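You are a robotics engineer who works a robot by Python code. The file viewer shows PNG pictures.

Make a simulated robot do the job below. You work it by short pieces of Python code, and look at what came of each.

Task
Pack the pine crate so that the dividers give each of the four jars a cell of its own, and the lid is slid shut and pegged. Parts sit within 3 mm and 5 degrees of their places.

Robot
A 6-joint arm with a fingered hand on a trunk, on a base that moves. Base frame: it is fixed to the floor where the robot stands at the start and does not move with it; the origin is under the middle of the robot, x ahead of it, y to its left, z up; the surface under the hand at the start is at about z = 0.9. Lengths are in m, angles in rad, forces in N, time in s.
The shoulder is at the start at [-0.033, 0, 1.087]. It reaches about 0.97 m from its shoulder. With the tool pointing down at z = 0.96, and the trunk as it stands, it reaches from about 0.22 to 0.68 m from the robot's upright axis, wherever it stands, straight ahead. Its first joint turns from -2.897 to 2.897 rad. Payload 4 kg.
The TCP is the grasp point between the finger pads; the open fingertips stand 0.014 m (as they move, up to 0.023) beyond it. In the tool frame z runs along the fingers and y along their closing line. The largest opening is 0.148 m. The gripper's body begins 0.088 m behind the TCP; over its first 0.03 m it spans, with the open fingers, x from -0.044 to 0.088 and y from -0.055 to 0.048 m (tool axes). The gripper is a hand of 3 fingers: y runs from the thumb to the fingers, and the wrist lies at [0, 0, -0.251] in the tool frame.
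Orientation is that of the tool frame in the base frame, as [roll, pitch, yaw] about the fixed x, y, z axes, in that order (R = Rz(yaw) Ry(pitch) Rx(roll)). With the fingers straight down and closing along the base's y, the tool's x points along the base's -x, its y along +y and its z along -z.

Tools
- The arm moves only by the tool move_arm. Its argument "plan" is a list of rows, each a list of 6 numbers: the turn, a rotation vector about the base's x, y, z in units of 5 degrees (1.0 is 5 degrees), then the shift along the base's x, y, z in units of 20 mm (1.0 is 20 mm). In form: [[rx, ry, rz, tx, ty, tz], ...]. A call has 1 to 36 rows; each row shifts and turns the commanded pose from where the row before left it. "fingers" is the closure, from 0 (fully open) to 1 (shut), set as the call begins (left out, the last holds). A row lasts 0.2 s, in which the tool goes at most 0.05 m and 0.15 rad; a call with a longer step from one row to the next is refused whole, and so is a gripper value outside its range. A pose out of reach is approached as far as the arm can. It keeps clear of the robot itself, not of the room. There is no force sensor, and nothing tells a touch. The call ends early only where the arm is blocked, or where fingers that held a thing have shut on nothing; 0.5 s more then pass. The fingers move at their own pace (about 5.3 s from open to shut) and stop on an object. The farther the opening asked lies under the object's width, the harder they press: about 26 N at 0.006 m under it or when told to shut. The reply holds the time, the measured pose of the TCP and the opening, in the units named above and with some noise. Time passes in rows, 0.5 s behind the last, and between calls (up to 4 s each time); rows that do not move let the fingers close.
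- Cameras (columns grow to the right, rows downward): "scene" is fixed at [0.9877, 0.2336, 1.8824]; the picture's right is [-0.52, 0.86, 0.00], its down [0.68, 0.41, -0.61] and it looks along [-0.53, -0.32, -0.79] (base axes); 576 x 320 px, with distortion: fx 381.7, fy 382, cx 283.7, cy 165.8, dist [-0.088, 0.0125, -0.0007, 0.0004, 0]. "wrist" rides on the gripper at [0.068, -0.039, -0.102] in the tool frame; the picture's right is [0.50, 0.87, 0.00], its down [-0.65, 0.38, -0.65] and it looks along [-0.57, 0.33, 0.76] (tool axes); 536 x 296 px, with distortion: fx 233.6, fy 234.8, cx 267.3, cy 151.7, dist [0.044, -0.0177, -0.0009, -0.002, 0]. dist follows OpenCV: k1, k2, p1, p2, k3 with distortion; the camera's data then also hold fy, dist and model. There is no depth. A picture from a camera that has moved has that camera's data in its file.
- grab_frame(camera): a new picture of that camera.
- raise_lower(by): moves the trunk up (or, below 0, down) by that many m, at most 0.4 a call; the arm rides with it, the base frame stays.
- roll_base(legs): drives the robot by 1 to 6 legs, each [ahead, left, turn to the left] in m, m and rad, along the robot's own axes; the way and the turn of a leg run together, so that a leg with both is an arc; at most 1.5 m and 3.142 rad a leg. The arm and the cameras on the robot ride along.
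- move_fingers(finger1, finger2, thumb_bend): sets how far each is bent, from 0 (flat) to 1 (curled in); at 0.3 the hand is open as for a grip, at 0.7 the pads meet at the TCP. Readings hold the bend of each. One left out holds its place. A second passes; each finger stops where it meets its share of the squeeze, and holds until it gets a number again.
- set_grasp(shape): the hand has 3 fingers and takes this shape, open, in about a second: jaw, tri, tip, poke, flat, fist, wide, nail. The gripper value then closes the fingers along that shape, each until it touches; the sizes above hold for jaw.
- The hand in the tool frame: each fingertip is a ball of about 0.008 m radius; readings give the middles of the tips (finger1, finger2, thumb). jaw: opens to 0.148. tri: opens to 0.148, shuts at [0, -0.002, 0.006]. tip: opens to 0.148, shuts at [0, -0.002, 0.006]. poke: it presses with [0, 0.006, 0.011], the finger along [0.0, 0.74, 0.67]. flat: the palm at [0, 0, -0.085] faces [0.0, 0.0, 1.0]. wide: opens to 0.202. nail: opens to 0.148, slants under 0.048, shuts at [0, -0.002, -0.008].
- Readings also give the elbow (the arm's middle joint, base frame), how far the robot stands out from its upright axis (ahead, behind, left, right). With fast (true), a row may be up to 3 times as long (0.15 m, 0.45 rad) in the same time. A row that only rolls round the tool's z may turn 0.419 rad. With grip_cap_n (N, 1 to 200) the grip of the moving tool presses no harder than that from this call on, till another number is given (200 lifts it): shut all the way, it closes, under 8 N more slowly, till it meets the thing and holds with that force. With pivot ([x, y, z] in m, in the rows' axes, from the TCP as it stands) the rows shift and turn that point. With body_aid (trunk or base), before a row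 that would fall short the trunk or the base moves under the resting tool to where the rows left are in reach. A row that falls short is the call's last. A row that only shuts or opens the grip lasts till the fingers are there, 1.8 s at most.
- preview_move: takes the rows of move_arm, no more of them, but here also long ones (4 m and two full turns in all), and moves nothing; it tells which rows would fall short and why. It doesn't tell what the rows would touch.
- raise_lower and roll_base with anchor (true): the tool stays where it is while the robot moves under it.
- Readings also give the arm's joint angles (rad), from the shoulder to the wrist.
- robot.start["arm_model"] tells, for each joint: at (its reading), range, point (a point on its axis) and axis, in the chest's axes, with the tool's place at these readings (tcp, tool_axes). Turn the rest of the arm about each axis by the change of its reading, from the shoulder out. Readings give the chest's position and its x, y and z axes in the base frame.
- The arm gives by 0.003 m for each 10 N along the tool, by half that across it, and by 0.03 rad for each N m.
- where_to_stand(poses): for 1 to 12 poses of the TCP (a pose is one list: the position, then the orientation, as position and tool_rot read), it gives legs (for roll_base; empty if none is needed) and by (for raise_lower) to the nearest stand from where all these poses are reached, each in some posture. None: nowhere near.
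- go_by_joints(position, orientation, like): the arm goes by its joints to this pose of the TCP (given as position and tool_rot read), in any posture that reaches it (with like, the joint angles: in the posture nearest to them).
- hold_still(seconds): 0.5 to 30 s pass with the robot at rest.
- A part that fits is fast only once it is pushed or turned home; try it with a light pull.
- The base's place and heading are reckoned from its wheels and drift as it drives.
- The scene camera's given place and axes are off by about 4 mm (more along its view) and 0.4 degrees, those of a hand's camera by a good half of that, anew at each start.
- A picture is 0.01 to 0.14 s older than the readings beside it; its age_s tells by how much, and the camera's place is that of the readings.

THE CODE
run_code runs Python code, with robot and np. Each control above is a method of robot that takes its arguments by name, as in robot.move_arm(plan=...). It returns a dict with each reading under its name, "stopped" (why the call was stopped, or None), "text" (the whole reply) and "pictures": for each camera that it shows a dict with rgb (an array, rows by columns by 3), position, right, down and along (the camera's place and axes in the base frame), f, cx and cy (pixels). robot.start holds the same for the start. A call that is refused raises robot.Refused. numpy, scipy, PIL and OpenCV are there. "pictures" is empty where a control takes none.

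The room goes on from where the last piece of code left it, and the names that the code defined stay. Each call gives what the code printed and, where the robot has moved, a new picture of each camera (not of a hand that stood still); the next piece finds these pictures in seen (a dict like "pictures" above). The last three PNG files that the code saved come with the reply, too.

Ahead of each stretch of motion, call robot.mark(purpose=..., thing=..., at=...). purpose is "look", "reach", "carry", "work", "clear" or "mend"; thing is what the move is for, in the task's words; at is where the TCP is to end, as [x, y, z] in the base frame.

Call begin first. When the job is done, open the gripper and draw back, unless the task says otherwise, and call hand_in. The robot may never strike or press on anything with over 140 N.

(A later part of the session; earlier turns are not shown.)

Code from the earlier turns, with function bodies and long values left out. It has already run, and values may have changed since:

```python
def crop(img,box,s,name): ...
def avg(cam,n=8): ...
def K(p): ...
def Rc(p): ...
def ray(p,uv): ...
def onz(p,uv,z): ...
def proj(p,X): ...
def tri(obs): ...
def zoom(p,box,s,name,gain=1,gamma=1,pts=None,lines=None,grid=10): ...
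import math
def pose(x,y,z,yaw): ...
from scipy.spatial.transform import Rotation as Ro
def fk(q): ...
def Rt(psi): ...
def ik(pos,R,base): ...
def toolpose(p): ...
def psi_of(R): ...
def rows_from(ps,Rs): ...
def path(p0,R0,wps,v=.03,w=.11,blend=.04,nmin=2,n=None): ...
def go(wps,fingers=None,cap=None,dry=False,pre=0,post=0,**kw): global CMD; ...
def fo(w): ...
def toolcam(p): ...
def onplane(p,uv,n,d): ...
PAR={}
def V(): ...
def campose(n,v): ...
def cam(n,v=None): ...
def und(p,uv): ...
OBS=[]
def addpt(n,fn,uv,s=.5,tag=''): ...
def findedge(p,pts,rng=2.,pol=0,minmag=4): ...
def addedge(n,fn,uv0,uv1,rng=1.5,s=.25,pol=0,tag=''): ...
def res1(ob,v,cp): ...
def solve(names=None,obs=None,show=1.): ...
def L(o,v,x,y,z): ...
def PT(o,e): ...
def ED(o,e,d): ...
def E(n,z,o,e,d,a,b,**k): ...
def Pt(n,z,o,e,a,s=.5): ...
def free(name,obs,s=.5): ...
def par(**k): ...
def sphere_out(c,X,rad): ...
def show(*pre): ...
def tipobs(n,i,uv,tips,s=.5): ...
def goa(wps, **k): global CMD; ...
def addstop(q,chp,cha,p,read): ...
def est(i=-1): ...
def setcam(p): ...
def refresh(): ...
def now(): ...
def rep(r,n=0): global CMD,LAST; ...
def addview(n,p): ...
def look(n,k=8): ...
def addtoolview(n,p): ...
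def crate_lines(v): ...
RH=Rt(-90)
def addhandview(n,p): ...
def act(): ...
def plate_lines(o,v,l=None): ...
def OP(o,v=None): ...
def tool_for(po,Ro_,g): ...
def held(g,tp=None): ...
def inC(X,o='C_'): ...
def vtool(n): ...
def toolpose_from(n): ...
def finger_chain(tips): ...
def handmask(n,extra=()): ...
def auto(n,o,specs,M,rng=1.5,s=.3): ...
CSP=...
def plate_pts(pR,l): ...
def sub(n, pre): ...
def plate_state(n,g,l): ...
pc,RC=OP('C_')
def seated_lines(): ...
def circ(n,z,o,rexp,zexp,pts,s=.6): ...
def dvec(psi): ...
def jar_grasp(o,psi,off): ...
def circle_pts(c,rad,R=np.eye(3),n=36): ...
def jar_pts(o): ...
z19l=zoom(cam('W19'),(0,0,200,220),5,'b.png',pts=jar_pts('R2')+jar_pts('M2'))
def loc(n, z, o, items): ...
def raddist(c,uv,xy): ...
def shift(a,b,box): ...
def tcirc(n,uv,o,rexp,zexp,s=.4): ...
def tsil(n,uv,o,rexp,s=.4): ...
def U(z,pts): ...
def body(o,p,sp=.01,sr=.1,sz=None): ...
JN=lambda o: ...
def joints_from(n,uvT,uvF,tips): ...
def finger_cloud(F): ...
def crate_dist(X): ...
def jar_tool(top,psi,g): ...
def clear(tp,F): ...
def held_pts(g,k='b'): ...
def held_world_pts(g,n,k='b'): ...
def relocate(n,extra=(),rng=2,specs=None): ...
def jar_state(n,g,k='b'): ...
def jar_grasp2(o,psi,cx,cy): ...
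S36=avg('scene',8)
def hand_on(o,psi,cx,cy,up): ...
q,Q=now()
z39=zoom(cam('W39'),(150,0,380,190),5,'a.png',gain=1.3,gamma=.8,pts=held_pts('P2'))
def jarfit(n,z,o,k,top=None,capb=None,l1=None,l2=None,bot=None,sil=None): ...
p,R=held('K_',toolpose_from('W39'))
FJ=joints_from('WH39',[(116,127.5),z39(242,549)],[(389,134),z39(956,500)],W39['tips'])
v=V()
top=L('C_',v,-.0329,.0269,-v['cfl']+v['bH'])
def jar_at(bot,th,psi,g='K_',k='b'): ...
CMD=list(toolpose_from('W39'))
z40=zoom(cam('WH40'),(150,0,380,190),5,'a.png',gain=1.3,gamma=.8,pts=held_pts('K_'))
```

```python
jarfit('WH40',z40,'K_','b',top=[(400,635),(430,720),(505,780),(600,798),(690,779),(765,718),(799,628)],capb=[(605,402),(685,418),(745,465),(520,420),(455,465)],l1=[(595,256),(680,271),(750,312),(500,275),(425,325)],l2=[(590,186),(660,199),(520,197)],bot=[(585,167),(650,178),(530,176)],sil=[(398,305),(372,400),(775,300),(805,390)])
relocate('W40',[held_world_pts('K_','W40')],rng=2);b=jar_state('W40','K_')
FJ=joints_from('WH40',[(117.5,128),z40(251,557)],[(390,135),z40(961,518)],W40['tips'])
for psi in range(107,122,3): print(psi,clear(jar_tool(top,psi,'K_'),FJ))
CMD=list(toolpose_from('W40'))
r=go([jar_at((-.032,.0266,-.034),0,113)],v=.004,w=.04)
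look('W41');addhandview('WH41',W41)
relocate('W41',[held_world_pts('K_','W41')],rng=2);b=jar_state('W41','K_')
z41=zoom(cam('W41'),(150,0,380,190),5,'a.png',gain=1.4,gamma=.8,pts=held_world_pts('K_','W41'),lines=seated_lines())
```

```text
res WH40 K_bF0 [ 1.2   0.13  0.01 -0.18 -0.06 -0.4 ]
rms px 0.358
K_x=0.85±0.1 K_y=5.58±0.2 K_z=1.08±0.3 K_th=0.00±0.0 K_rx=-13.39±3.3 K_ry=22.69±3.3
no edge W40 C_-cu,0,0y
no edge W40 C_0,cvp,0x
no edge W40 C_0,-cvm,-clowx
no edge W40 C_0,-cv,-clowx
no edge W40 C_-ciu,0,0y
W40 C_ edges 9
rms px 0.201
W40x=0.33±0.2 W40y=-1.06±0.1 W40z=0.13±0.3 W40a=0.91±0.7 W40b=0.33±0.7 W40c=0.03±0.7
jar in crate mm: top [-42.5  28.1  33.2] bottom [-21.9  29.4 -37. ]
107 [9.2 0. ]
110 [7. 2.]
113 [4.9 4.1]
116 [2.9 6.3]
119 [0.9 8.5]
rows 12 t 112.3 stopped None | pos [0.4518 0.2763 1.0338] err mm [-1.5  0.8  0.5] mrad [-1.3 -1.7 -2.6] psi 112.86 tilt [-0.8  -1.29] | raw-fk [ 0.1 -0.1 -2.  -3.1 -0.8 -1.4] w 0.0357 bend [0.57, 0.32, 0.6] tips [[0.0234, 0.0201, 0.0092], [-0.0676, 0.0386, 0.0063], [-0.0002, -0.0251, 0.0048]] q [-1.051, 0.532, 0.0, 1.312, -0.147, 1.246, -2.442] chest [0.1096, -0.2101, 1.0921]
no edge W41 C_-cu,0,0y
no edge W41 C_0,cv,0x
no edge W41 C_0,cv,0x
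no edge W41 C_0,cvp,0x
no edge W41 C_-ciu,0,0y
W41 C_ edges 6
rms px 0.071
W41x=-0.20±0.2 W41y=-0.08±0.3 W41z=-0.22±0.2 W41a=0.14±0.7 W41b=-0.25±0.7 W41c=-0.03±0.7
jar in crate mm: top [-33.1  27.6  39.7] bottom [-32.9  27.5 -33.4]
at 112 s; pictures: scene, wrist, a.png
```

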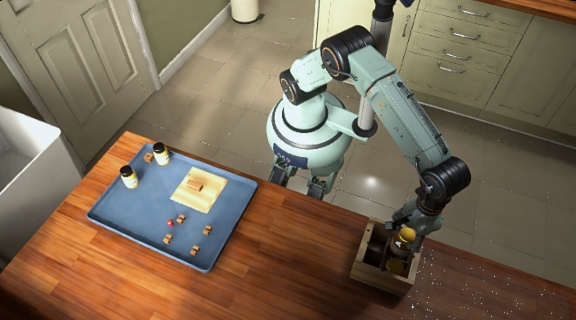

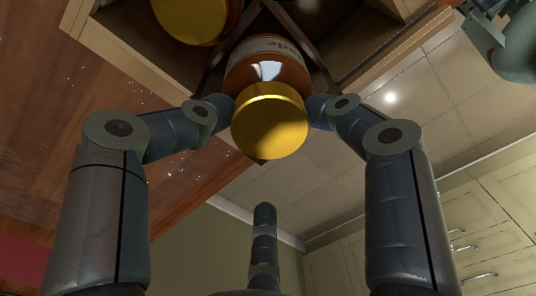

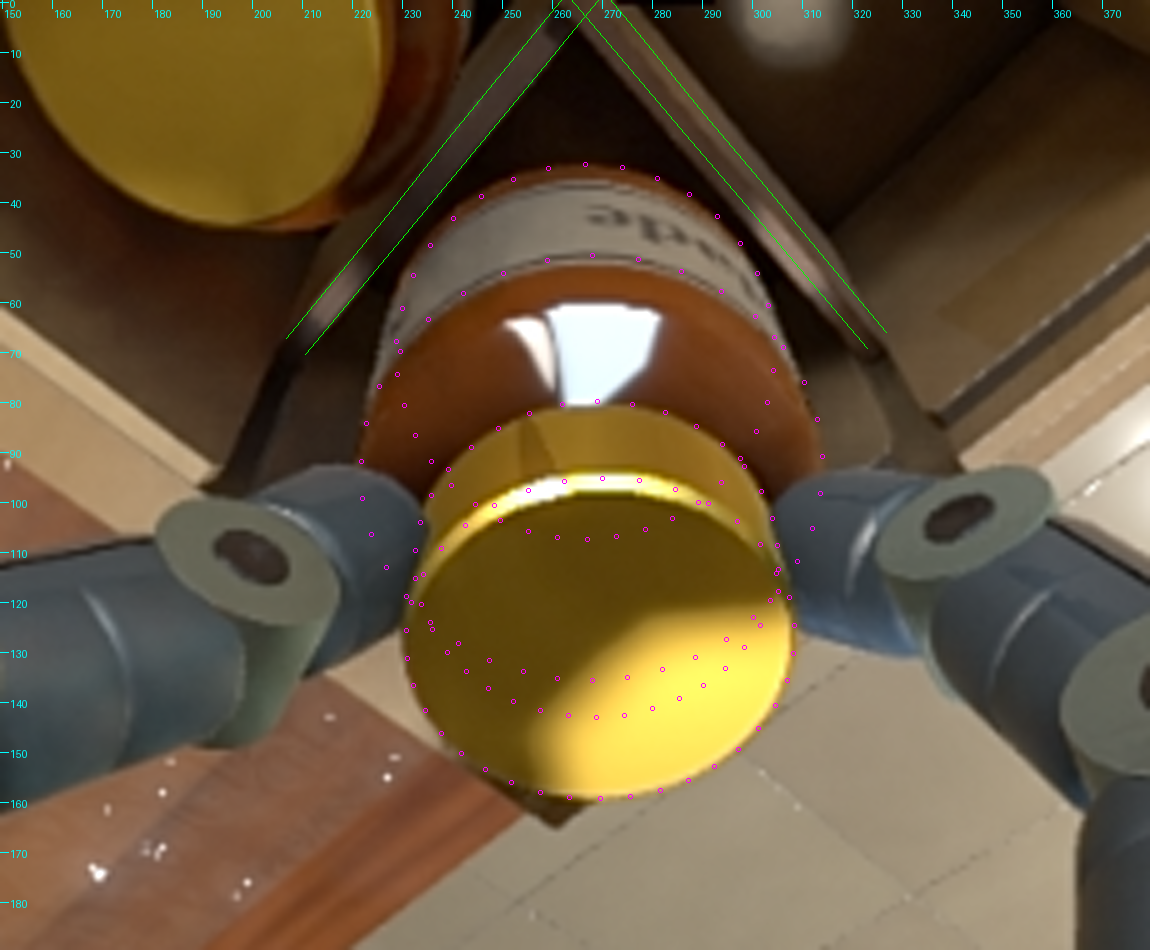

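```python
def recrate(n,extra=(),rngs=(5,2)):
    global pc,RC
    for k in 'xyzabc': PAR[n+k][0]=0.
    for rng in rngs:
        OBS[:]=[o for o in OBS if not(o['n']==n and o['tag'].startswith('C_'))]
        auto(n,'C_',CSP,handmask(n,extra),rng=rng)
        solve(['C_x','C_y','C_th']+[n+k for k in 'xyzabc'],[o for o in OBS if o['n']==n and o['tag'].startswith('C_')],show=1 if rng==rngs[-1] else 99)
    show('C_',n);pc,RC=OP('C_')
show('C_')
recrate('W41',[held_world_pts('K_','W41')]);b=jar_state('W41','K_')
zoom(cam('W41'),(40,0,480,200),3,'a.png',gain=1.4,gamma=.8,lines=seated_lines()+crate_lines(V()))
S41=avg('scene',6);print(shift(S36,S41,(345,215,380,285)),shift(S36,S41,(380,276,420,300)))
```

```text
C_x=490.10±0.2 C_y=248.18±0.2 C_z=995.33±0.4 C_th=139.02±1.0
W41 C_ edges 6
rms px 1.079
no edge W41 C_0,-cvm,-clowx
W41 C_ edges 7
rms px 0.224
C_x=488.85±0.3 C_y=250.30±0.4 C_z=995.33±0.4 C_th=134.68±2.1 W41x=-0.01±0.3 W41y=-0.33±0.3 W41z=0.38±0.3 W41a=-0.04±0.7 W41b=0.04±0.7 W41c=0.03±0.7
jar in crate mm: top [-32.6  25.2  39.1] bottom [-32.5  25.1 -34. ]
[ 0.2992 -0.0455] [0.054  0.0045]
at 112 s; pictures: a.png
```

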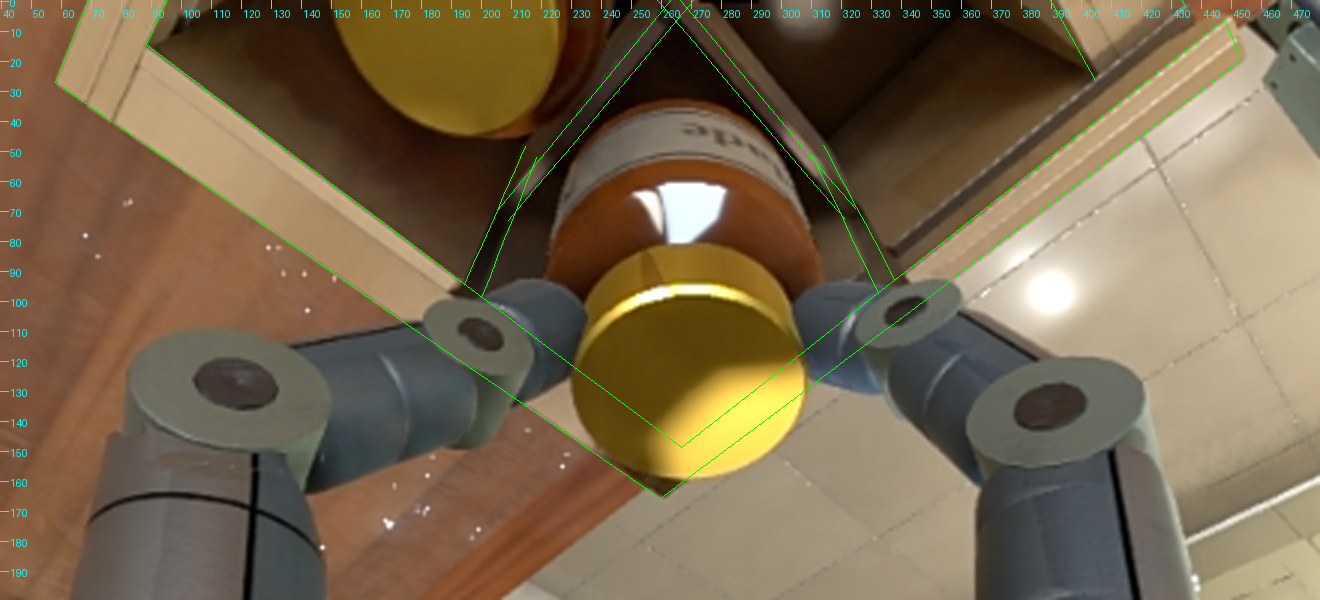

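```python
robot.mark(purpose="carry",thing="second marmalade jar",at=(CMD[0]+[0,0,-.056]).tolist())
r=go([(CMD[0]+RC@[-.0002,.0015,-.002],None),(CMD[0]+RC@[-.0002,.0015,-.02],None)],v=.004,blend=.001)
look('W42');relocate('W42',[held_world_pts('K_','W42')],rng=3);b=jar_state('W42','K_')
sh=shift(W41,W42,(255,36,290,56));print(sh)
zoom(cam('W42'),(150,0,380,190),5,'a.png',gain=1.5,gamma=.8,pts=held_world_pts('K_','W42'),lines=seated_lines())
```

```text
rows 8 t 114.0 stopped None | pos [0.4517 0.2764 1.0139] err mm [-1.2 -0.6  0.6] mrad [-4.3 -1.1 -3.1] psi 112.83 tilt [-0.84 -1.46] | raw-fk [-0.3 -0.4 -0.3 -0.3 -1.1  0.7] w 0.0357 bend [0.57, 0.32, 0.6] tips [[0.0234, 0.0201, 0.0092], [-0.0676, 0.0386, 0.0063], [-0.0002, -0.0251, 0.0048]] q [-1.047, 0.55, 0.0, 1.34, -0.15, 1.203, -2.438] chest [0.1097, -0.2102, 1.0921]
no edge W42 C_0,-cvm,-clowx
W42 C_ edges 9
rms px 0.251
W42x=-0.47±0.1 W42y=0.51±0.1 W42z=0.23±0.1 W42a=-0.63±0.7 W42b=-0.50±0.7 W42c=-0.28±0.6
jar in crate mm: top [-32.7  26.1  20. ] bottom [-32.7  25.8 -53.2]
[0.1134 0.8109]
at 114 s; pictures: scene, wrist, a.png
```

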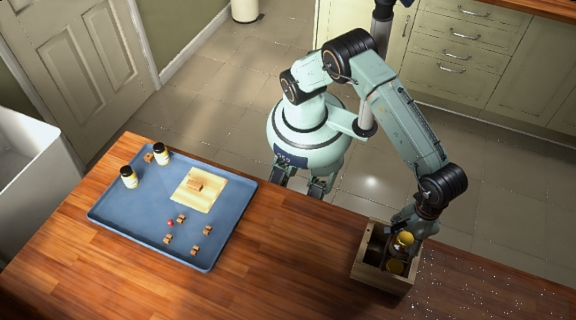

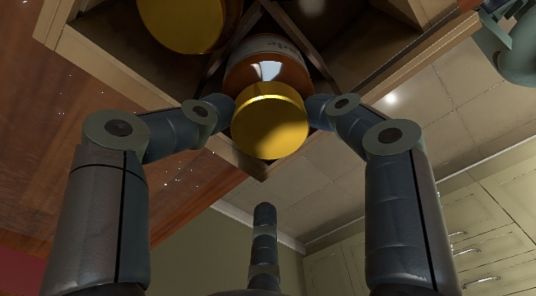

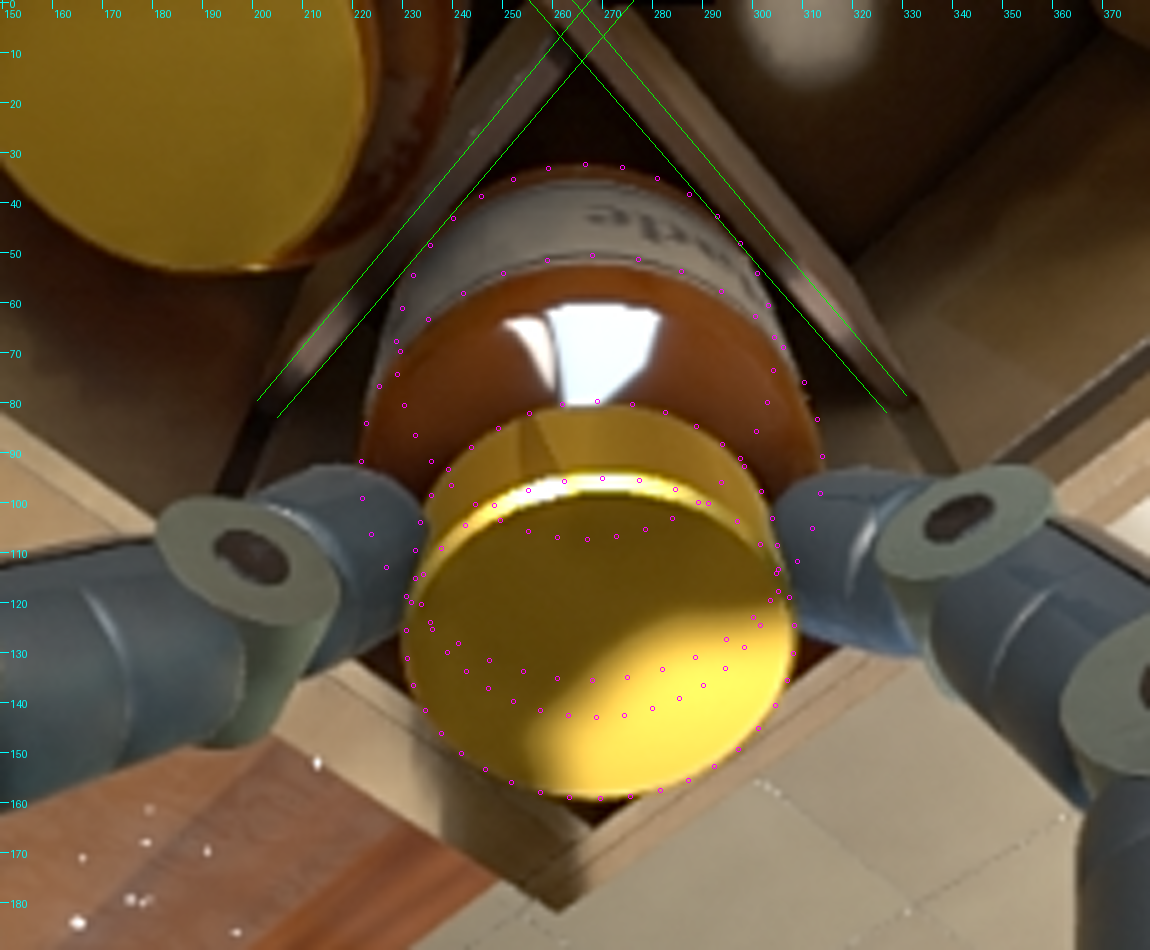

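```python
r=go([(CMD[0]+RC@[0,.0007,-.091-b[2]],None)],v=.007)
look('W43');relocate('W43',[held_world_pts('K_','W43')],rng=3);b=jar_state('W43','K_')
robot.mark(purpose="clear",thing="second marmalade jar",at=(CMD[0]+[0,0,.06]).tolist())
r=rep(robot.move_fingers(finger1=.525,thumb_bend=.58))
look('W44');relocate('W44',[held_world_pts('K_','W43')],rng=3)
z44=zoom(cam('W44'),(100,0,400,220),4,'a.png',gain=1.5,gamma=.8,pts=held_world_pts('K_','W43'),lines=seated_lines())
```

```text
rows 8 t 116.1 stopped None | pos [0.4511 0.2779 0.9764] err mm [-1.7  0.2  0.8] mrad [-4.1 -1.1 -3.2] psi 112.83 tilt [-0.84 -1.44] | raw-fk [ 0.5  0.8 -0.8  1.2 -2.   1.4] w 0.0357 bend [0.57, 0.32, 0.6] tips [[0.0234, 0.0201, 0.0092], [-0.0676, 0.0386, 0.0063], [-0.0002, -0.0251, 0.0048]] q [-1.04, 0.588, 0.0, 1.386, -0.155, 1.119, -2.431] chest [0.1097, -0.2102, 1.0921]
no edge W43 C_0,-cvm,-clowx
no edge W43 C_ciu,0,0y
W43 C_ edges 10
rms px 0.336
W43x=-1.07±0.1 W43y=-0.01±0.1 W43z=-0.13±0.3 W43a=-0.19±0.6 W43b=-0.95±0.7 W43c=-0.30±0.6
jar in crate mm: top [-32.2  27.7 -17.6] bottom [-32.1  27.4 -90.8]
rows 0 t 117.0 stopped None | pos [0.4518 0.2777 0.9752] err mm [-1.  -0.  -0.4] mrad [-4.2 -1.2 -4.7] psi 112.74 tilt [-0.84 -1.45] | raw-fk [-0.6  1.2 -0.6 -0.2 -0.8  2.4] w 0.0492 bend [0.52, 0.32, 0.57] tips [[0.0348, 0.0214, 0.0062], [-0.0676, 0.0386, 0.0063], [-0.0006, -0.0323, 0.0059]] q [-1.038, 0.59, 0.0, 1.386, -0.155, 1.117, -2.431] chest [0.1096, -0.2103, 1.0921]
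no edge W44 C_0,-cvm,-clowx
W44 C_ edges 10
rms px 0.246
W44x=-0.86±0.1 W44y=0.57±0.1 W44z=0.59±0.1 W44a=-0.55±0.6 W44b=-0.64±0.7 W44c=-0.68±0.6
at 117 s; pictures: scene, wrist, a.png
```

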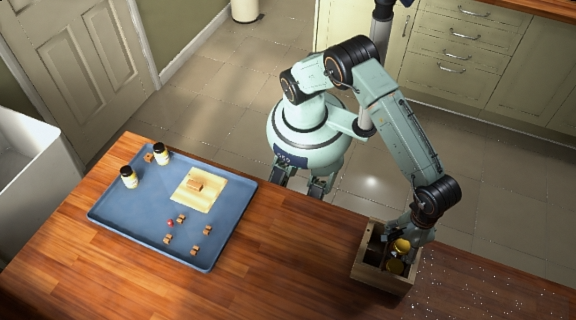

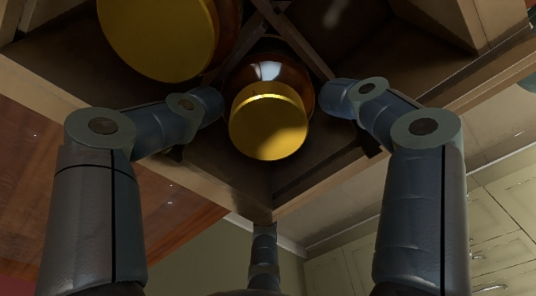

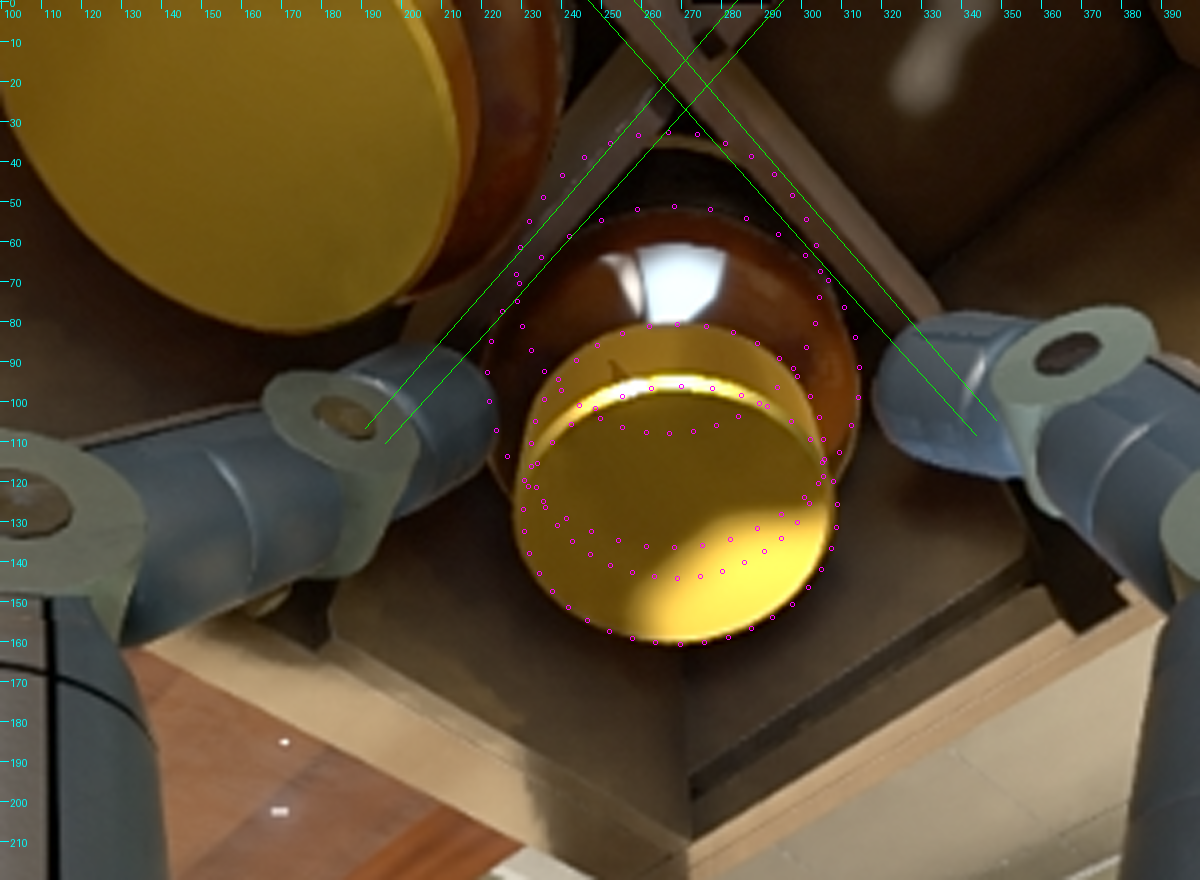

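```python
p=CMD[0]
r=go([(p+[0,0,.05],None)],v=.02)
PAR['mH'][0]=.0732
g=jar_grasp2('M2',-40,-.0015,.008)
robot.mark(purpose="reach",thing="first mustard jar",at=g.tolist())
r=goa([(p+[.005,-.03,.085],None),(g+[-.005,0.02,.07],Rt(-40)),(g+[0,0,.03],Rt(-40))],v=.04,w=.125,blend=.06)
look('W45')
z45=zoom(cam('W45'),(170,10,350,170),6,'a.png',pts=jar_pts('M2'),gain=1.2,gamma=.8)
```

```text
rows 4 t 118.2 stopped None | pos [0.4512 0.2786 1.026 ] err mm [-1.6  0.9  0.4] mrad [-3.5 -1.2 -2.9] psi 112.84 tilt [-0.83 -1.41] | raw-fk [ 0.1  0.8 -0.2  0.2 -2.4  0.1] w 0.0489 bend [0.52, 0.32, 0.57] tips [[0.0348, 0.0214, 0.0062], [-0.0676, 0.0386, 0.0063], [-0.0006, -0.0323, 0.0059]] q [-1.052, 0.545, 0.0, 1.314, -0.148, 1.234, -2.438] chest [0.1096, -0.2103, 1.0921]
rows 26 t 123.9 stopped None | pos [ 0.6561 -0.5422  1.0087] err mm [-1.5 -0.   2.4] mrad [-7.8 -2.8  8.3] psi -39.53 tilt [ 0.16 -0.45] | raw-fk [-0.6  1.3 -2.1  1.   1.7  1. ] w 0.0489 bend [0.52, 0.32, 0.57] tips [[0.0348, 0.0214, 0.0062], [-0.0676, 0.0386, 0.0063], [-0.0006, -0.0323, 0.0059]] q [0.604, 0.586, 0.0, 1.203, 0.093, 1.213, -1.508] chest [0.1096, -0.2103, 1.0921]
at 124 s; pictures: scene, wrist, a.png
```

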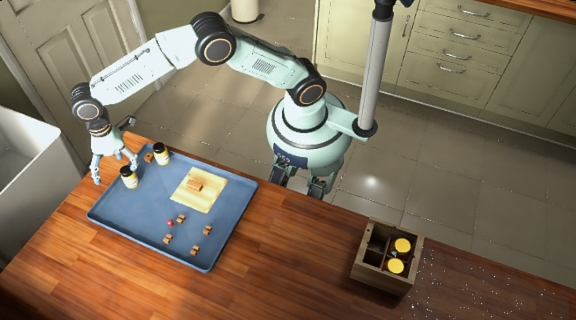

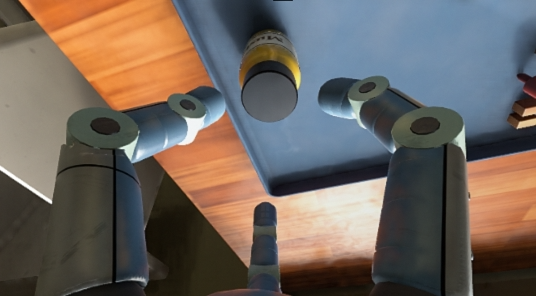

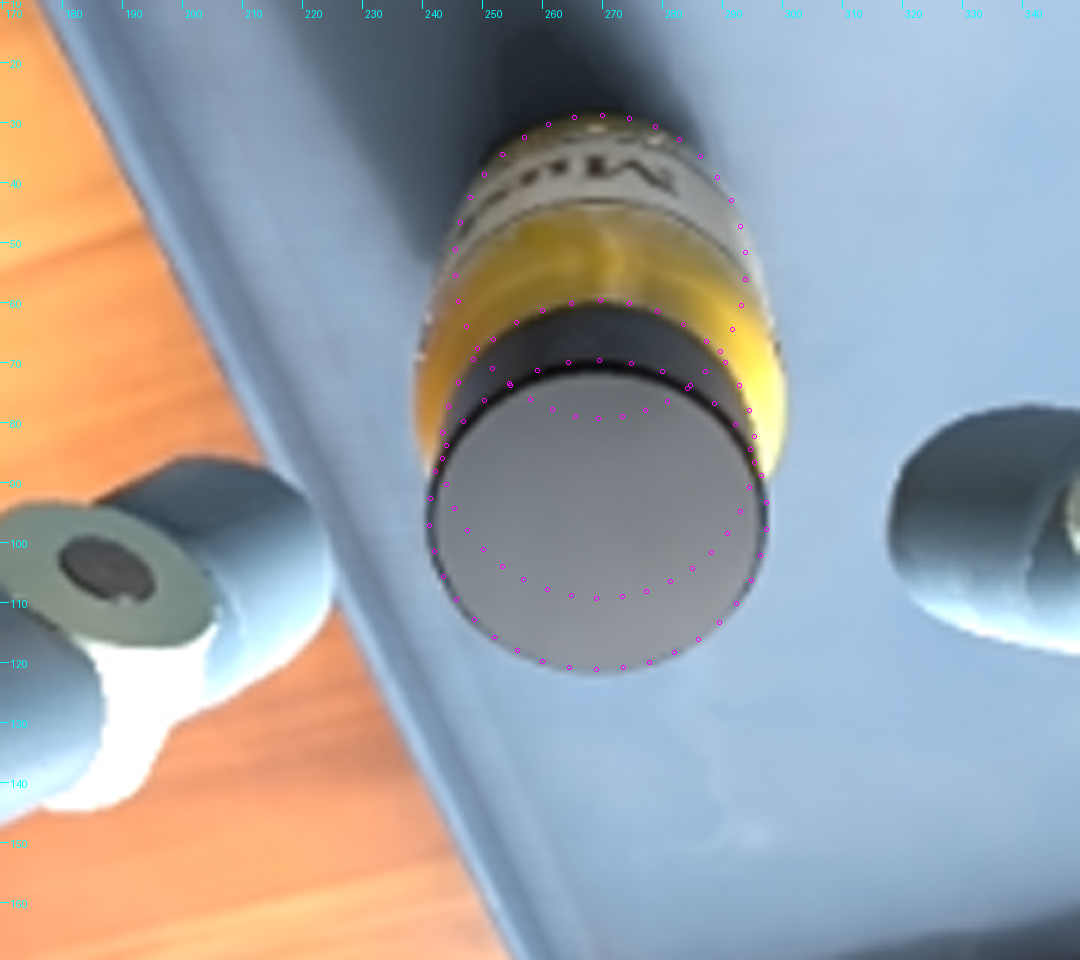

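```python
par(mF=(.0173,.002),mL=(.022,.002),ml1=(.035,.005),ml2=(.061,.005),mB=(.0213,.002));PAR['mH']=[.0732,.0732,.002]
body('U_',(.6505,-.538,.9767),sr=.002)
def jarobs(n,z,o,k,top=None,capb=None,l1=None,l2=None,bot=None,sil=None):
    ob=[]
    for pts,re,ze in((top,'F','0'),(capb,'C','-%sc'%k),(l1,'L','-%sl1'%k),(l2,'L','-%sl2'%k),(bot,'B','-%sH+.001'%k)):
        if pts: ob.append(tcirc(n,U(z,pts),o,k+re,ze))
    if sil: ob.append(tsil(n,U(z,sil),o,k+'L'))
    return ob
obm=jarobs('W45',z45,'U_','m',top=[(426,525),(452,600),(515,655),(597,674),(680,655),(742,602),(768,525)],capb=[(600,301),(670,318),(725,362),(530,318),(475,362)],l1=[(600,200),(670,213),(725,252),(525,216),(470,258)],l2=[(600,136),(660,148),(535,149)],bot=[(597,113),(650,124),(545,125)],sil=[(452,240),(430,310),(748,235),(770,305)])
obm+=jarobs('W19',z19l,'U_','m',top=[(377,465),(390,515)],capb=[(520,344),(620,368),(700,435)],l1=[(590,255),(680,283),(760,350),(808,420)],l2=[(690,205),(770,228),(840,295)],bot=[(700,186),(780,204),(850,268),(882,340)],sil=[(540,265),(600,225)])
obm.append(dict(k='f',n='W45',fn=lambda v,o,R,ob:np.array([(v['U_z']-v['mH']-v['trz'])*4,(v['mL']-v['mB']-.0007)*4,(v['mC']-v['mF']-.00045)*8]),s=.5,tag='tray'))
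solve(JN('U_')+['mF','mC','mL','ml1','ml2','mB','mc','mH'],obm);show('U_','m')
v=V();PAR['M2x'][0]=v['U_x'];PAR['M2y'][0]=v['U_y']
g=jar_grasp2('M2',-40,-.0025,.008)
r=goa([(g+[0,0,-.0005],Rt(-40))],v=.012)
q,Q=now();print(RH@Q.T@(OP('U_')[0]-q))
r=rep(robot.move_fingers(finger1=.68,thumb_bend=.595))
look('W46');addhandview('WH46',W46)
z46=zoom(cam('W46'),(160,10,370,180),5,'a.png',pts=held_pts('U_','m'),gain=1.2,gamma=.8)
```

```text
res W19 U_mL-ml1 [ 1.68  0.36 -1.04 -0.09]
  res W19 U_sil [1.01 1.14]
rms px 0.545
mR=20.86±1.3 mC=18.20±0.2 mH=72.48±0.6 mc=15.01±0.8 U_x=651.34±0.1 U_y=-538.25±0.1 U_z=975.65±0.4 U_th=0.00±0.0 U_rx=0.44±1.8 U_ry=-0.03±1.9 mF=18.03±0.2 mL=22.32±0.1 ml1=34.46±0.6 ml2=61.86±0.7 mB=22.08±0.2
rows 5 t 125.1 stopped None | pos [ 0.6602 -0.5418  0.9722] err mm [ 1.1 -0.4 -2.9] mrad [ 6.  -4.  -0.9] psi -40.05 tilt [0.23 0.34] | raw-fk [-0.2  0.6 -0.7 -0.7  1.4  1.3] w 0.0489 bend [0.52, 0.32, 0.57] tips [[0.0348, 0.0214, 0.0062], [-0.0676, 0.0386, 0.0063], [-0.0006, -0.0323, 0.0059]] q [0.599, 0.632, 0.0, 1.227, 0.108, 1.15, -1.506] chest [0.1096, -0.2104, 1.0921]
[-0.0029  0.0091  0.0035]
rows 0 t 126.4 stopped None | pos [ 0.6599 -0.5421  0.9722] err mm [ 0.8 -0.6 -2.8] mrad [ 4.5 -2.9 -0.2] psi -40.01 tilt [0.17 0.26] | raw-fk [-0.6  1.2  0.2 -0.   1.4 -0.4] w 0.0315 bend [0.63, 0.32, 0.58] tips [[0.0142, 0.0134, 0.0079], [-0.0676, 0.0386, 0.0063], [0.0002, -0.0314, 0.0072]] q [0.599, 0.632, 0.0, 1.227, 0.106, 1.15, -1.506] chest [0.1096, -0.2103, 1.0921]
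at 126 s; pictures: scene, wrist, a.png
```

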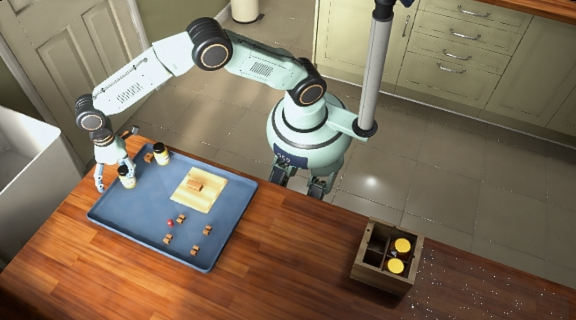

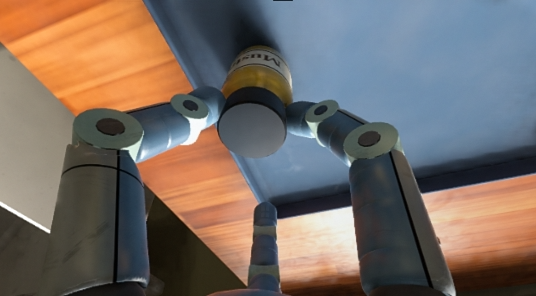

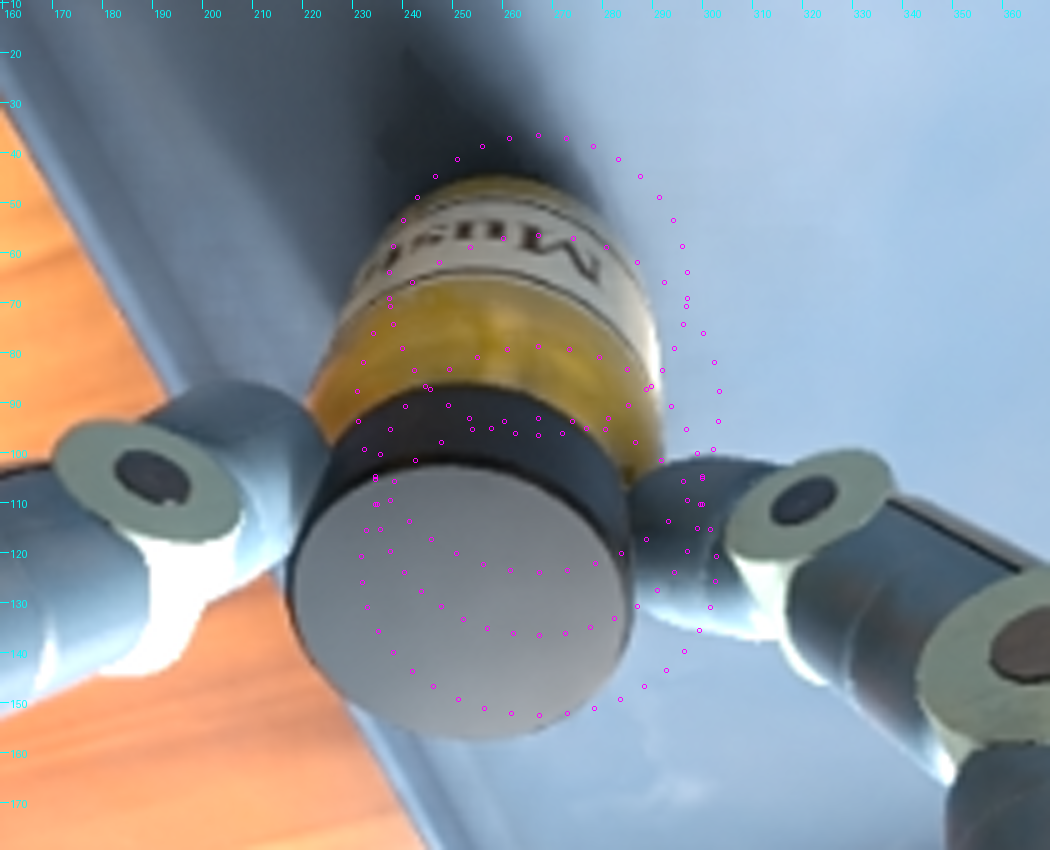

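```python
v=V();cell=L('C_',v,.0329,-.0329,-.019)
robot.mark(purpose="carry",thing="first mustard jar",at=cell.tolist())
r=go([(CMD[0]+[0,0,.02],None)],v=.007)
look('W47');addhandview('WH47',W47);z47=zoom(cam('W47'),(160,10,370,180),5,'a.png',gain=1.2,gamma=.8)
```

```text
rows 5 t 127.7 stopped None | pos [ 0.6599 -0.5415  0.9926] err mm [ 0.8 -0.1 -2.4] mrad [ 6.2 -2.9 -0.7] psi -40.04 tilt [0.17 0.35] | raw-fk [-0.2  0.8 -0.3 -1.2  0.5  0.5] w 0.0306 bend [0.62, 0.32, 0.59] tips [[0.0141, 0.0145, 0.0092], [-0.0676, 0.0386, 0.0063], [-0.0001, -0.0287, 0.0058]] q [0.602, 0.613, 0.0, 1.201, 0.106, 1.196, -1.504] chest [0.1097, -0.2104, 1.0921]
at 128 s; pictures: scene, wrist, a.png
```

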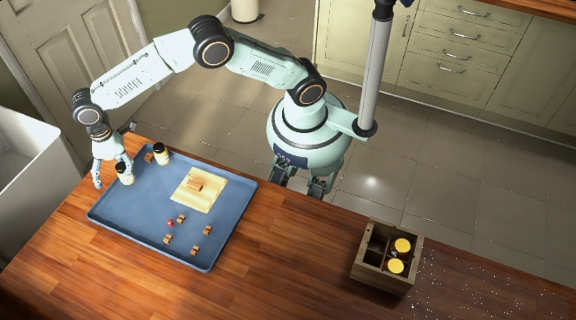

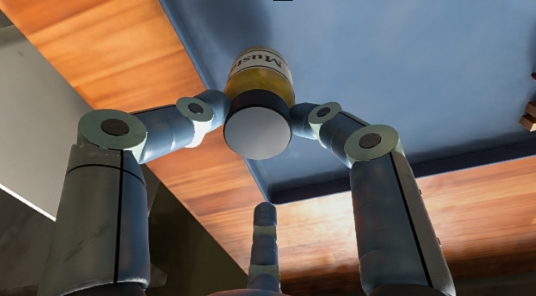

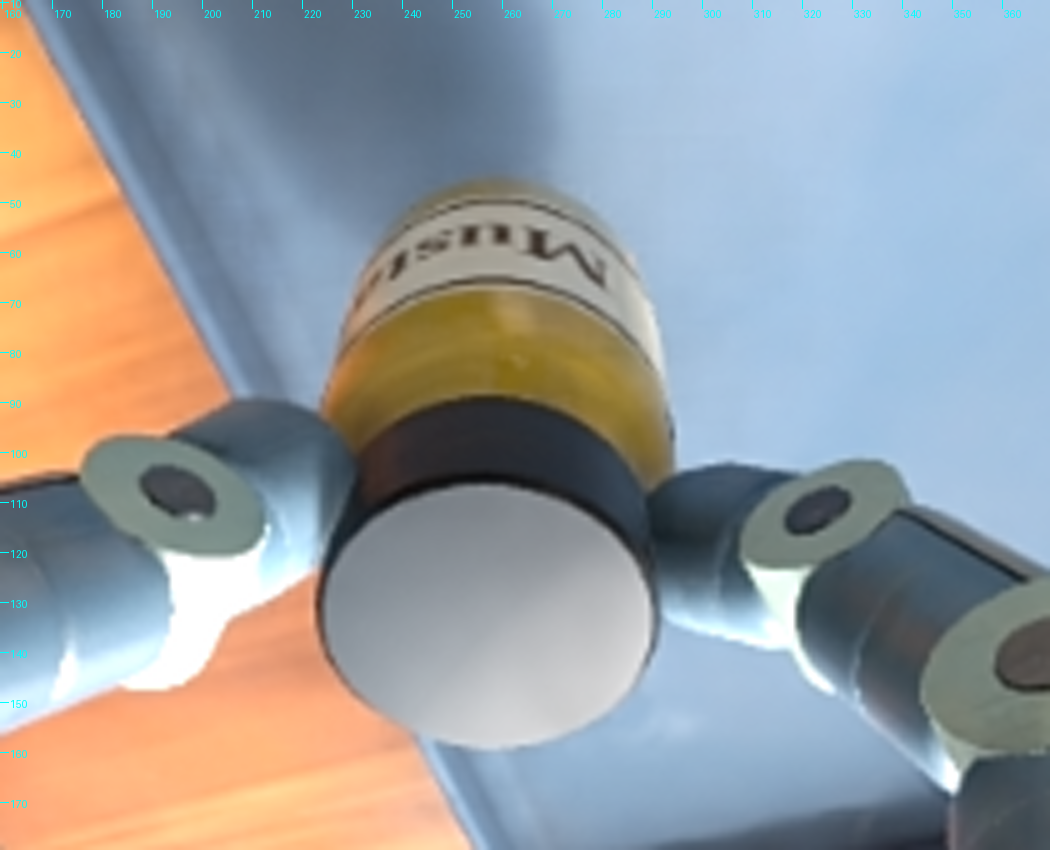

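```python
body('K_',(-.005,.002,.002),sz=.004,sr=.2)
jarfit('WH47',z47,'K_','m',top=[(316,605),(342,680),(410,733),(492,750),(575,732),(635,680),(659,610)],capb=[(490,395),(570,413),(625,460),(410,415),(365,455)],l1=[(495,279),(570,297),(630,340),(420,295),(365,332)],l2=[(495,199),(560,213),(605,247),(430,213),(390,243)],bot=[(495,176),(550,187),(440,188)],sil=[(357,285),(335,365),(645,285),(665,370)])
FJ=joints_from('WH47',[(114,127),z47(178,491)],[(370,140.5),z47(818,509)],W47['tips'])
def other_dist(tp,F,jars):
    o=[]
    for f in F:
        P=finger_cloud([f]);Y=inC(tp[0]+P[:,:3]@(tp[1]@RH.T).T);d=[(Y[:,2]+.040-P[:,3]).min()]
        for (a,b_,rr) in jars:
            e=np.c_[np.hypot(Y[:,0]-a,Y[:,1]-b_)-rr,Y[:,2]+.017];d.append((np.linalg.norm(np.maximum(e,0),axis=1)+np.minimum(e.max(1),0)-P[:,3]).min())
        o.append((np.array(d)*1e3).round(1).tolist())
    return o
v=V();top=L('C_',v,.0329,-.0329,-v['cfl']+v['mH']);JARS=[(.0329,.0269,.021),(-.0329,.0269,.021)]
for psi in range(-85,-54,5): tp=jar_tool(top,psi,'K_');print(psi,clear(tp,FJ),other_dist(tp,FJ,JARS),crate_dist(tp[0][None]+tp[1]@W47['tips'][1]))
```

```text
res WH47 K_mC-mc [ 0.09  0.26 -0.11 -0.33 -1.09]
rms px 0.401
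K_x=-4.41±0.1 K_y=1.66±0.2 K_z=3.09±0.3 K_th=0.00±0.0 K_rx=3.84±3.3 K_ry=10.58±2.8
-85 [15.6 -6.3] [[4.4, 35.4, 36.3], [1.4, 12.6, 67.8]] [0.0291]
-80 [12.8 -4.4] [[4.4, 37.3, 39.2], [1.4, 9.1, 65.5]] [0.026]
-75 [ 9.4 -2.4] [[4.4, 39.2, 42.3], [1.4, 5.7, 63.1]] [0.024]
-70 [6.2 0.6] [[4.4, 40.9, 45.6], [1.4, 2.7, 60.0]] [0.0235]
-65 [3.2 3.8] [[4.4, 42.6, 48.9], [1.4, 0.9, 56.7]] [0.0244]
-60 [0.7 7.3] [[4.4, 44.2, 52.1], [1.4, -0.7, 52.9]] [0.0267]
-55 [-1.  10.8] [[4.4, 45.7, 55.1], [1.4, -0.7, 49.1]] [0.03]
at 128 s; pictures: none, as the robot has not moved
```

```python
tg=jar_tool(L('C_',v,.0315,-.0329,v['mH']+.008),-69,'K_')
p=now()[0]
wp=[(p+[0,0,.09],None),(tg[0]+[.02,-.07,.02],tg[1]),tg]
r=goa(wp,v=.03,blend=.05)
look('W48');addhandview('WH48',W48)
recrate('W48',[held_world_pts('K_','W48','m')]);b=jar_state('W48','K_','m')
z48=zoom(cam('W48'),(130,0,400,190),4,'a.png',gain=1.4,gamma=.8,pts=held_world_pts('K_','W48','m'),lines=seated_lines()+crate_lines(V())[:10])
```

```text
rows 31 t 134.6 stopped None | pos [0.5289 0.2212 1.0732] err mm [-0.4 -0.8  0.4] mrad [-1.7  1.4 -6.1] psi -69.35 tilt [ 0.56 -0.09] | raw-fk [-0.3  1.2  0.3  3.7 -0.8  0.6] w 0.0306 bend [0.62, 0.32, 0.59] tips [[0.015, 0.0151, 0.0092], [-0.0676, 0.0386, 0.0063], [-0.0001, -0.0281, 0.0058]] q [-0.895, 0.473, 0.0, 1.262, -0.141, 1.302, 0.567] chest [0.1096, -0.2102, 1.0921]
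W48 C_ edges 7
rms px 0.066
W48 C_ edges 7
rms px 0.062
C_x=489.46±0.4 C_y=248.41±0.4 C_z=995.33±0.4 C_th=134.77±2.2 W48x=-0.00±0.3 W48y=-0.05±0.3 W48z=0.06±0.3 W48a=0.04±0.7 W48b=0.02±0.7 W48c=0.02±0.7
jar in crate mm: top [ 30.7 -31.6  80.8] bottom [ 30.6 -31.7   8.4]
at 135 s; pictures: scene, wrist, a.png
```

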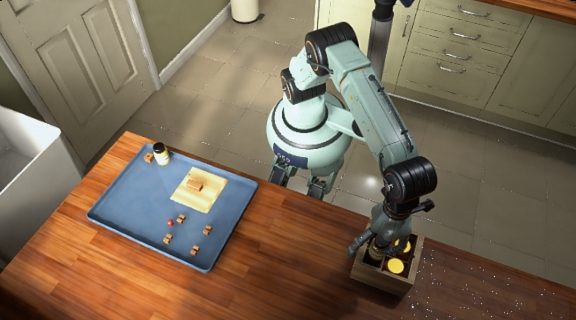

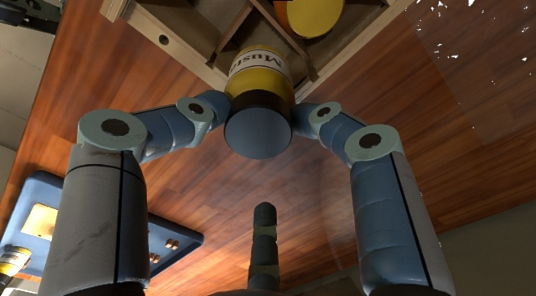

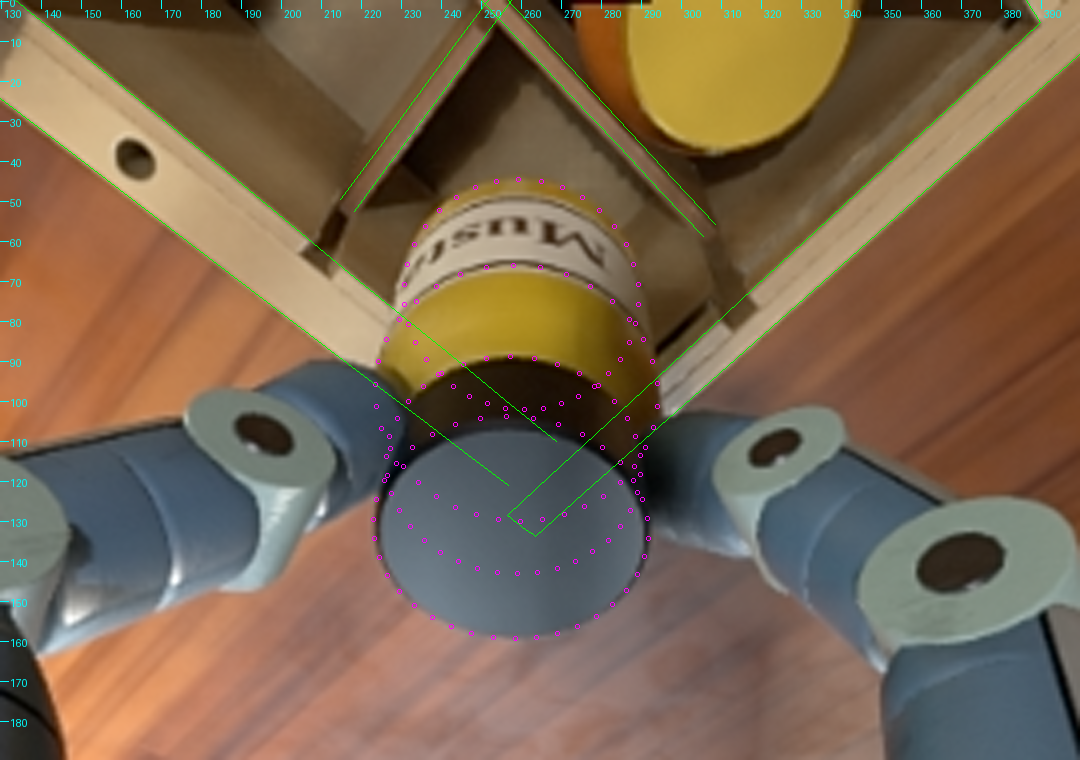

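```python
v=V();CMD=list(toolpose_from('W48'))
r=go([jar_tool(L('C_',v,.0315,-.0329,v['mH']-.006),-68.5,'K_'),jar_tool(L('C_',v,.0315,-.0329,v['mH']-.06),-68.5,'K_')],v=.009)
look('W49');relocate('W49',[held_world_pts('K_','W49','m')],rng=3);b=jar_state('W49','K_','m')
z49=zoom(cam('W49'),(130,0,400,190),4,'a.png',gain=1.4,gamma=.8,pts=held_world_pts('K_','W49','m'),lines=seated_lines()+crate_lines(V())[:10])
```

```text
rows 11 t 137.2 stopped None | pos [0.5297 0.2214 1.0019] err mm [-0.2  1.3 -2.9] mrad [0.3 0.3 2.3] psi -68.37 tilt [0.63 0.03] | raw-fk [-1.   0.4 -1.   0.1  2.   0.5] w 0.0306 bend [0.62, 0.32, 0.59] tips [[0.015, 0.0151, 0.0092], [-0.0676, 0.0386, 0.0063], [-0.0001, -0.0281, 0.0058]] q [-0.878, 0.524, 0.0, 1.384, -0.148, 1.126, 0.559] chest [0.1096, -0.2102, 1.0921]
no edge W49 C_0,cv,0x
W49 C_ edges 11
  res W49 C_0,cvp,0x [0.09 3.77]
  res W49 C_ciu,0,0y [0.82 0.6 ]
rms px 0.919
W49x=-0.56±0.1 W49y=-0.05±0.1 W49z=0.47±0.1 W49a=-0.21±0.7 W49b=0.22±0.6 W49c=-1.29±0.5
jar in crate mm: top [ 31.3 -32.2   9.2] bottom [ 31.3 -32.2 -63.3]
at 137 s; pictures: scene, wrist, a.png
```

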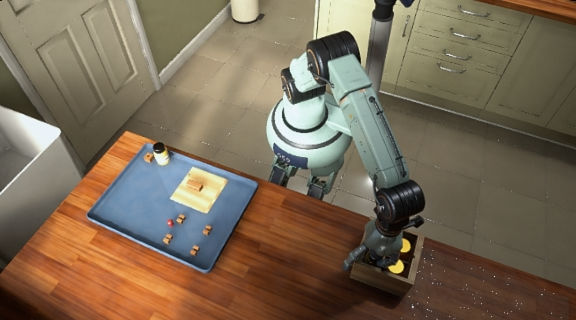

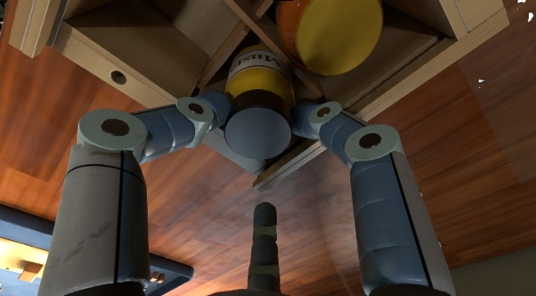

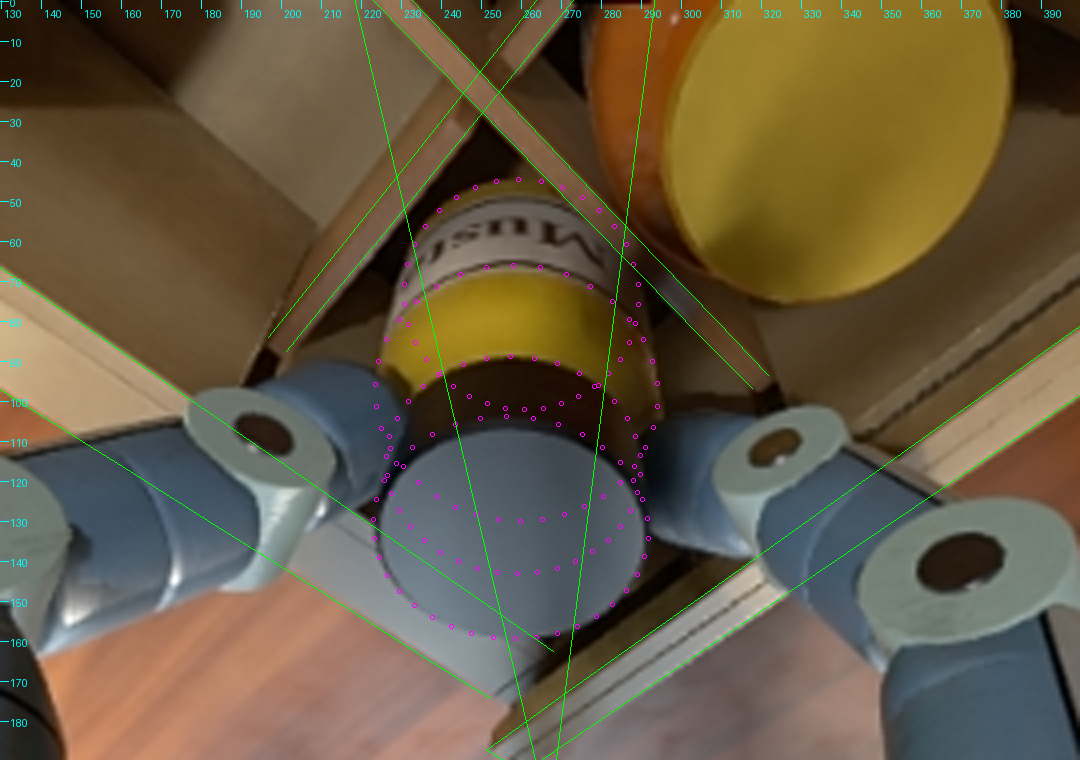

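```python
r=go([(CMD[0]+RC@[.0002,-.0007,-.0908-b[2]],None)],v=.006)
look('W50');relocate('W50',[held_world_pts('K_','W50','m')],rng=3,specs=CSP[:2]+CSP[5:]);b=jar_state('W50','K_','m')
z50=zoom(cam('W50'),(130,0,400,190),4,'b.png',gain=1.4,gamma=.8,pts=held_world_pts('K_','W50','m'))
robot.mark(purpose="clear",thing="first mustard jar",at=(CMD[0]+[0,0,.06]).tolist())
r=rep(robot.move_fingers(finger1=.612,thumb_bend=.565))
look('W51');relocate('W51',[held_world_pts('K_','W50','m')],rng=3,specs=CSP[:2]+CSP[5:])
z51=zoom(cam('W51'),(130,0,400,190),4,'a.png',gain=1.4,gamma=.8,pts=held_world_pts('K_','W50','m'))
```

```text
rows 7 t 138.9 stopped None | pos [0.5296 0.22   0.9756] err mm [-0.6  0.5 -1.6] mrad [-0.8  0.9  4.4] psi -68.25 tilt [ 0.6  -0.03] | raw-fk [-0.6  0.7 -1.5  0.8  0.6  0.5] w 0.0306 bend [0.62, 0.32, 0.59] tips [[0.015, 0.0151, 0.0092], [-0.0676, 0.0386, 0.0063], [-0.0001, -0.0281, 0.0058]] q [-0.871, 0.548, 0.0, 1.421, -0.152, 1.066, 0.56] chest [0.1097, -0.2103, 1.0921]
W50 C_ edges 8
rms px 0.272
W50x=-0.10±0.1 W50y=-0.14±0.1 W50z=-0.00±0.3 W50a=-0.07±0.6 W50b=-0.12±0.7 W50c=0.96±0.6
jar in crate mm: top [ 31.1 -33.  -16.8] bottom [ 31.  -33.1 -89.2]
rows 0 t 140.2 stopped None | pos [0.5309 0.2196 0.9761] err mm [ 0.7  0.2 -1.1] mrad [ 0.4 -0.4  2.1] psi -68.38 tilt [0.67 0.04] | raw-fk [-1.8  1.  -1.1  0.4  1.7 -0.5] w 0.0361 bend [0.61, 0.32, 0.56] tips [[0.0199, 0.0126, 0.006], [-0.0676, 0.0386, 0.0063], [0.0, -0.0345, 0.0057]] q [-0.869, 0.548, 0.0, 1.419, -0.152, 1.066, 0.56] chest [0.1097, -0.2104, 1.0921]
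W51 C_ edges 8
rms px 0.229
W51x=-0.77±0.1 W51y=-0.62±0.1 W51z=0.09±0.3 W51a=0.22±0.6 W51b=-0.56±0.7 W51c=-0.04±0.6
at 140 s; pictures: scene, wrist, b.png, a.png
```

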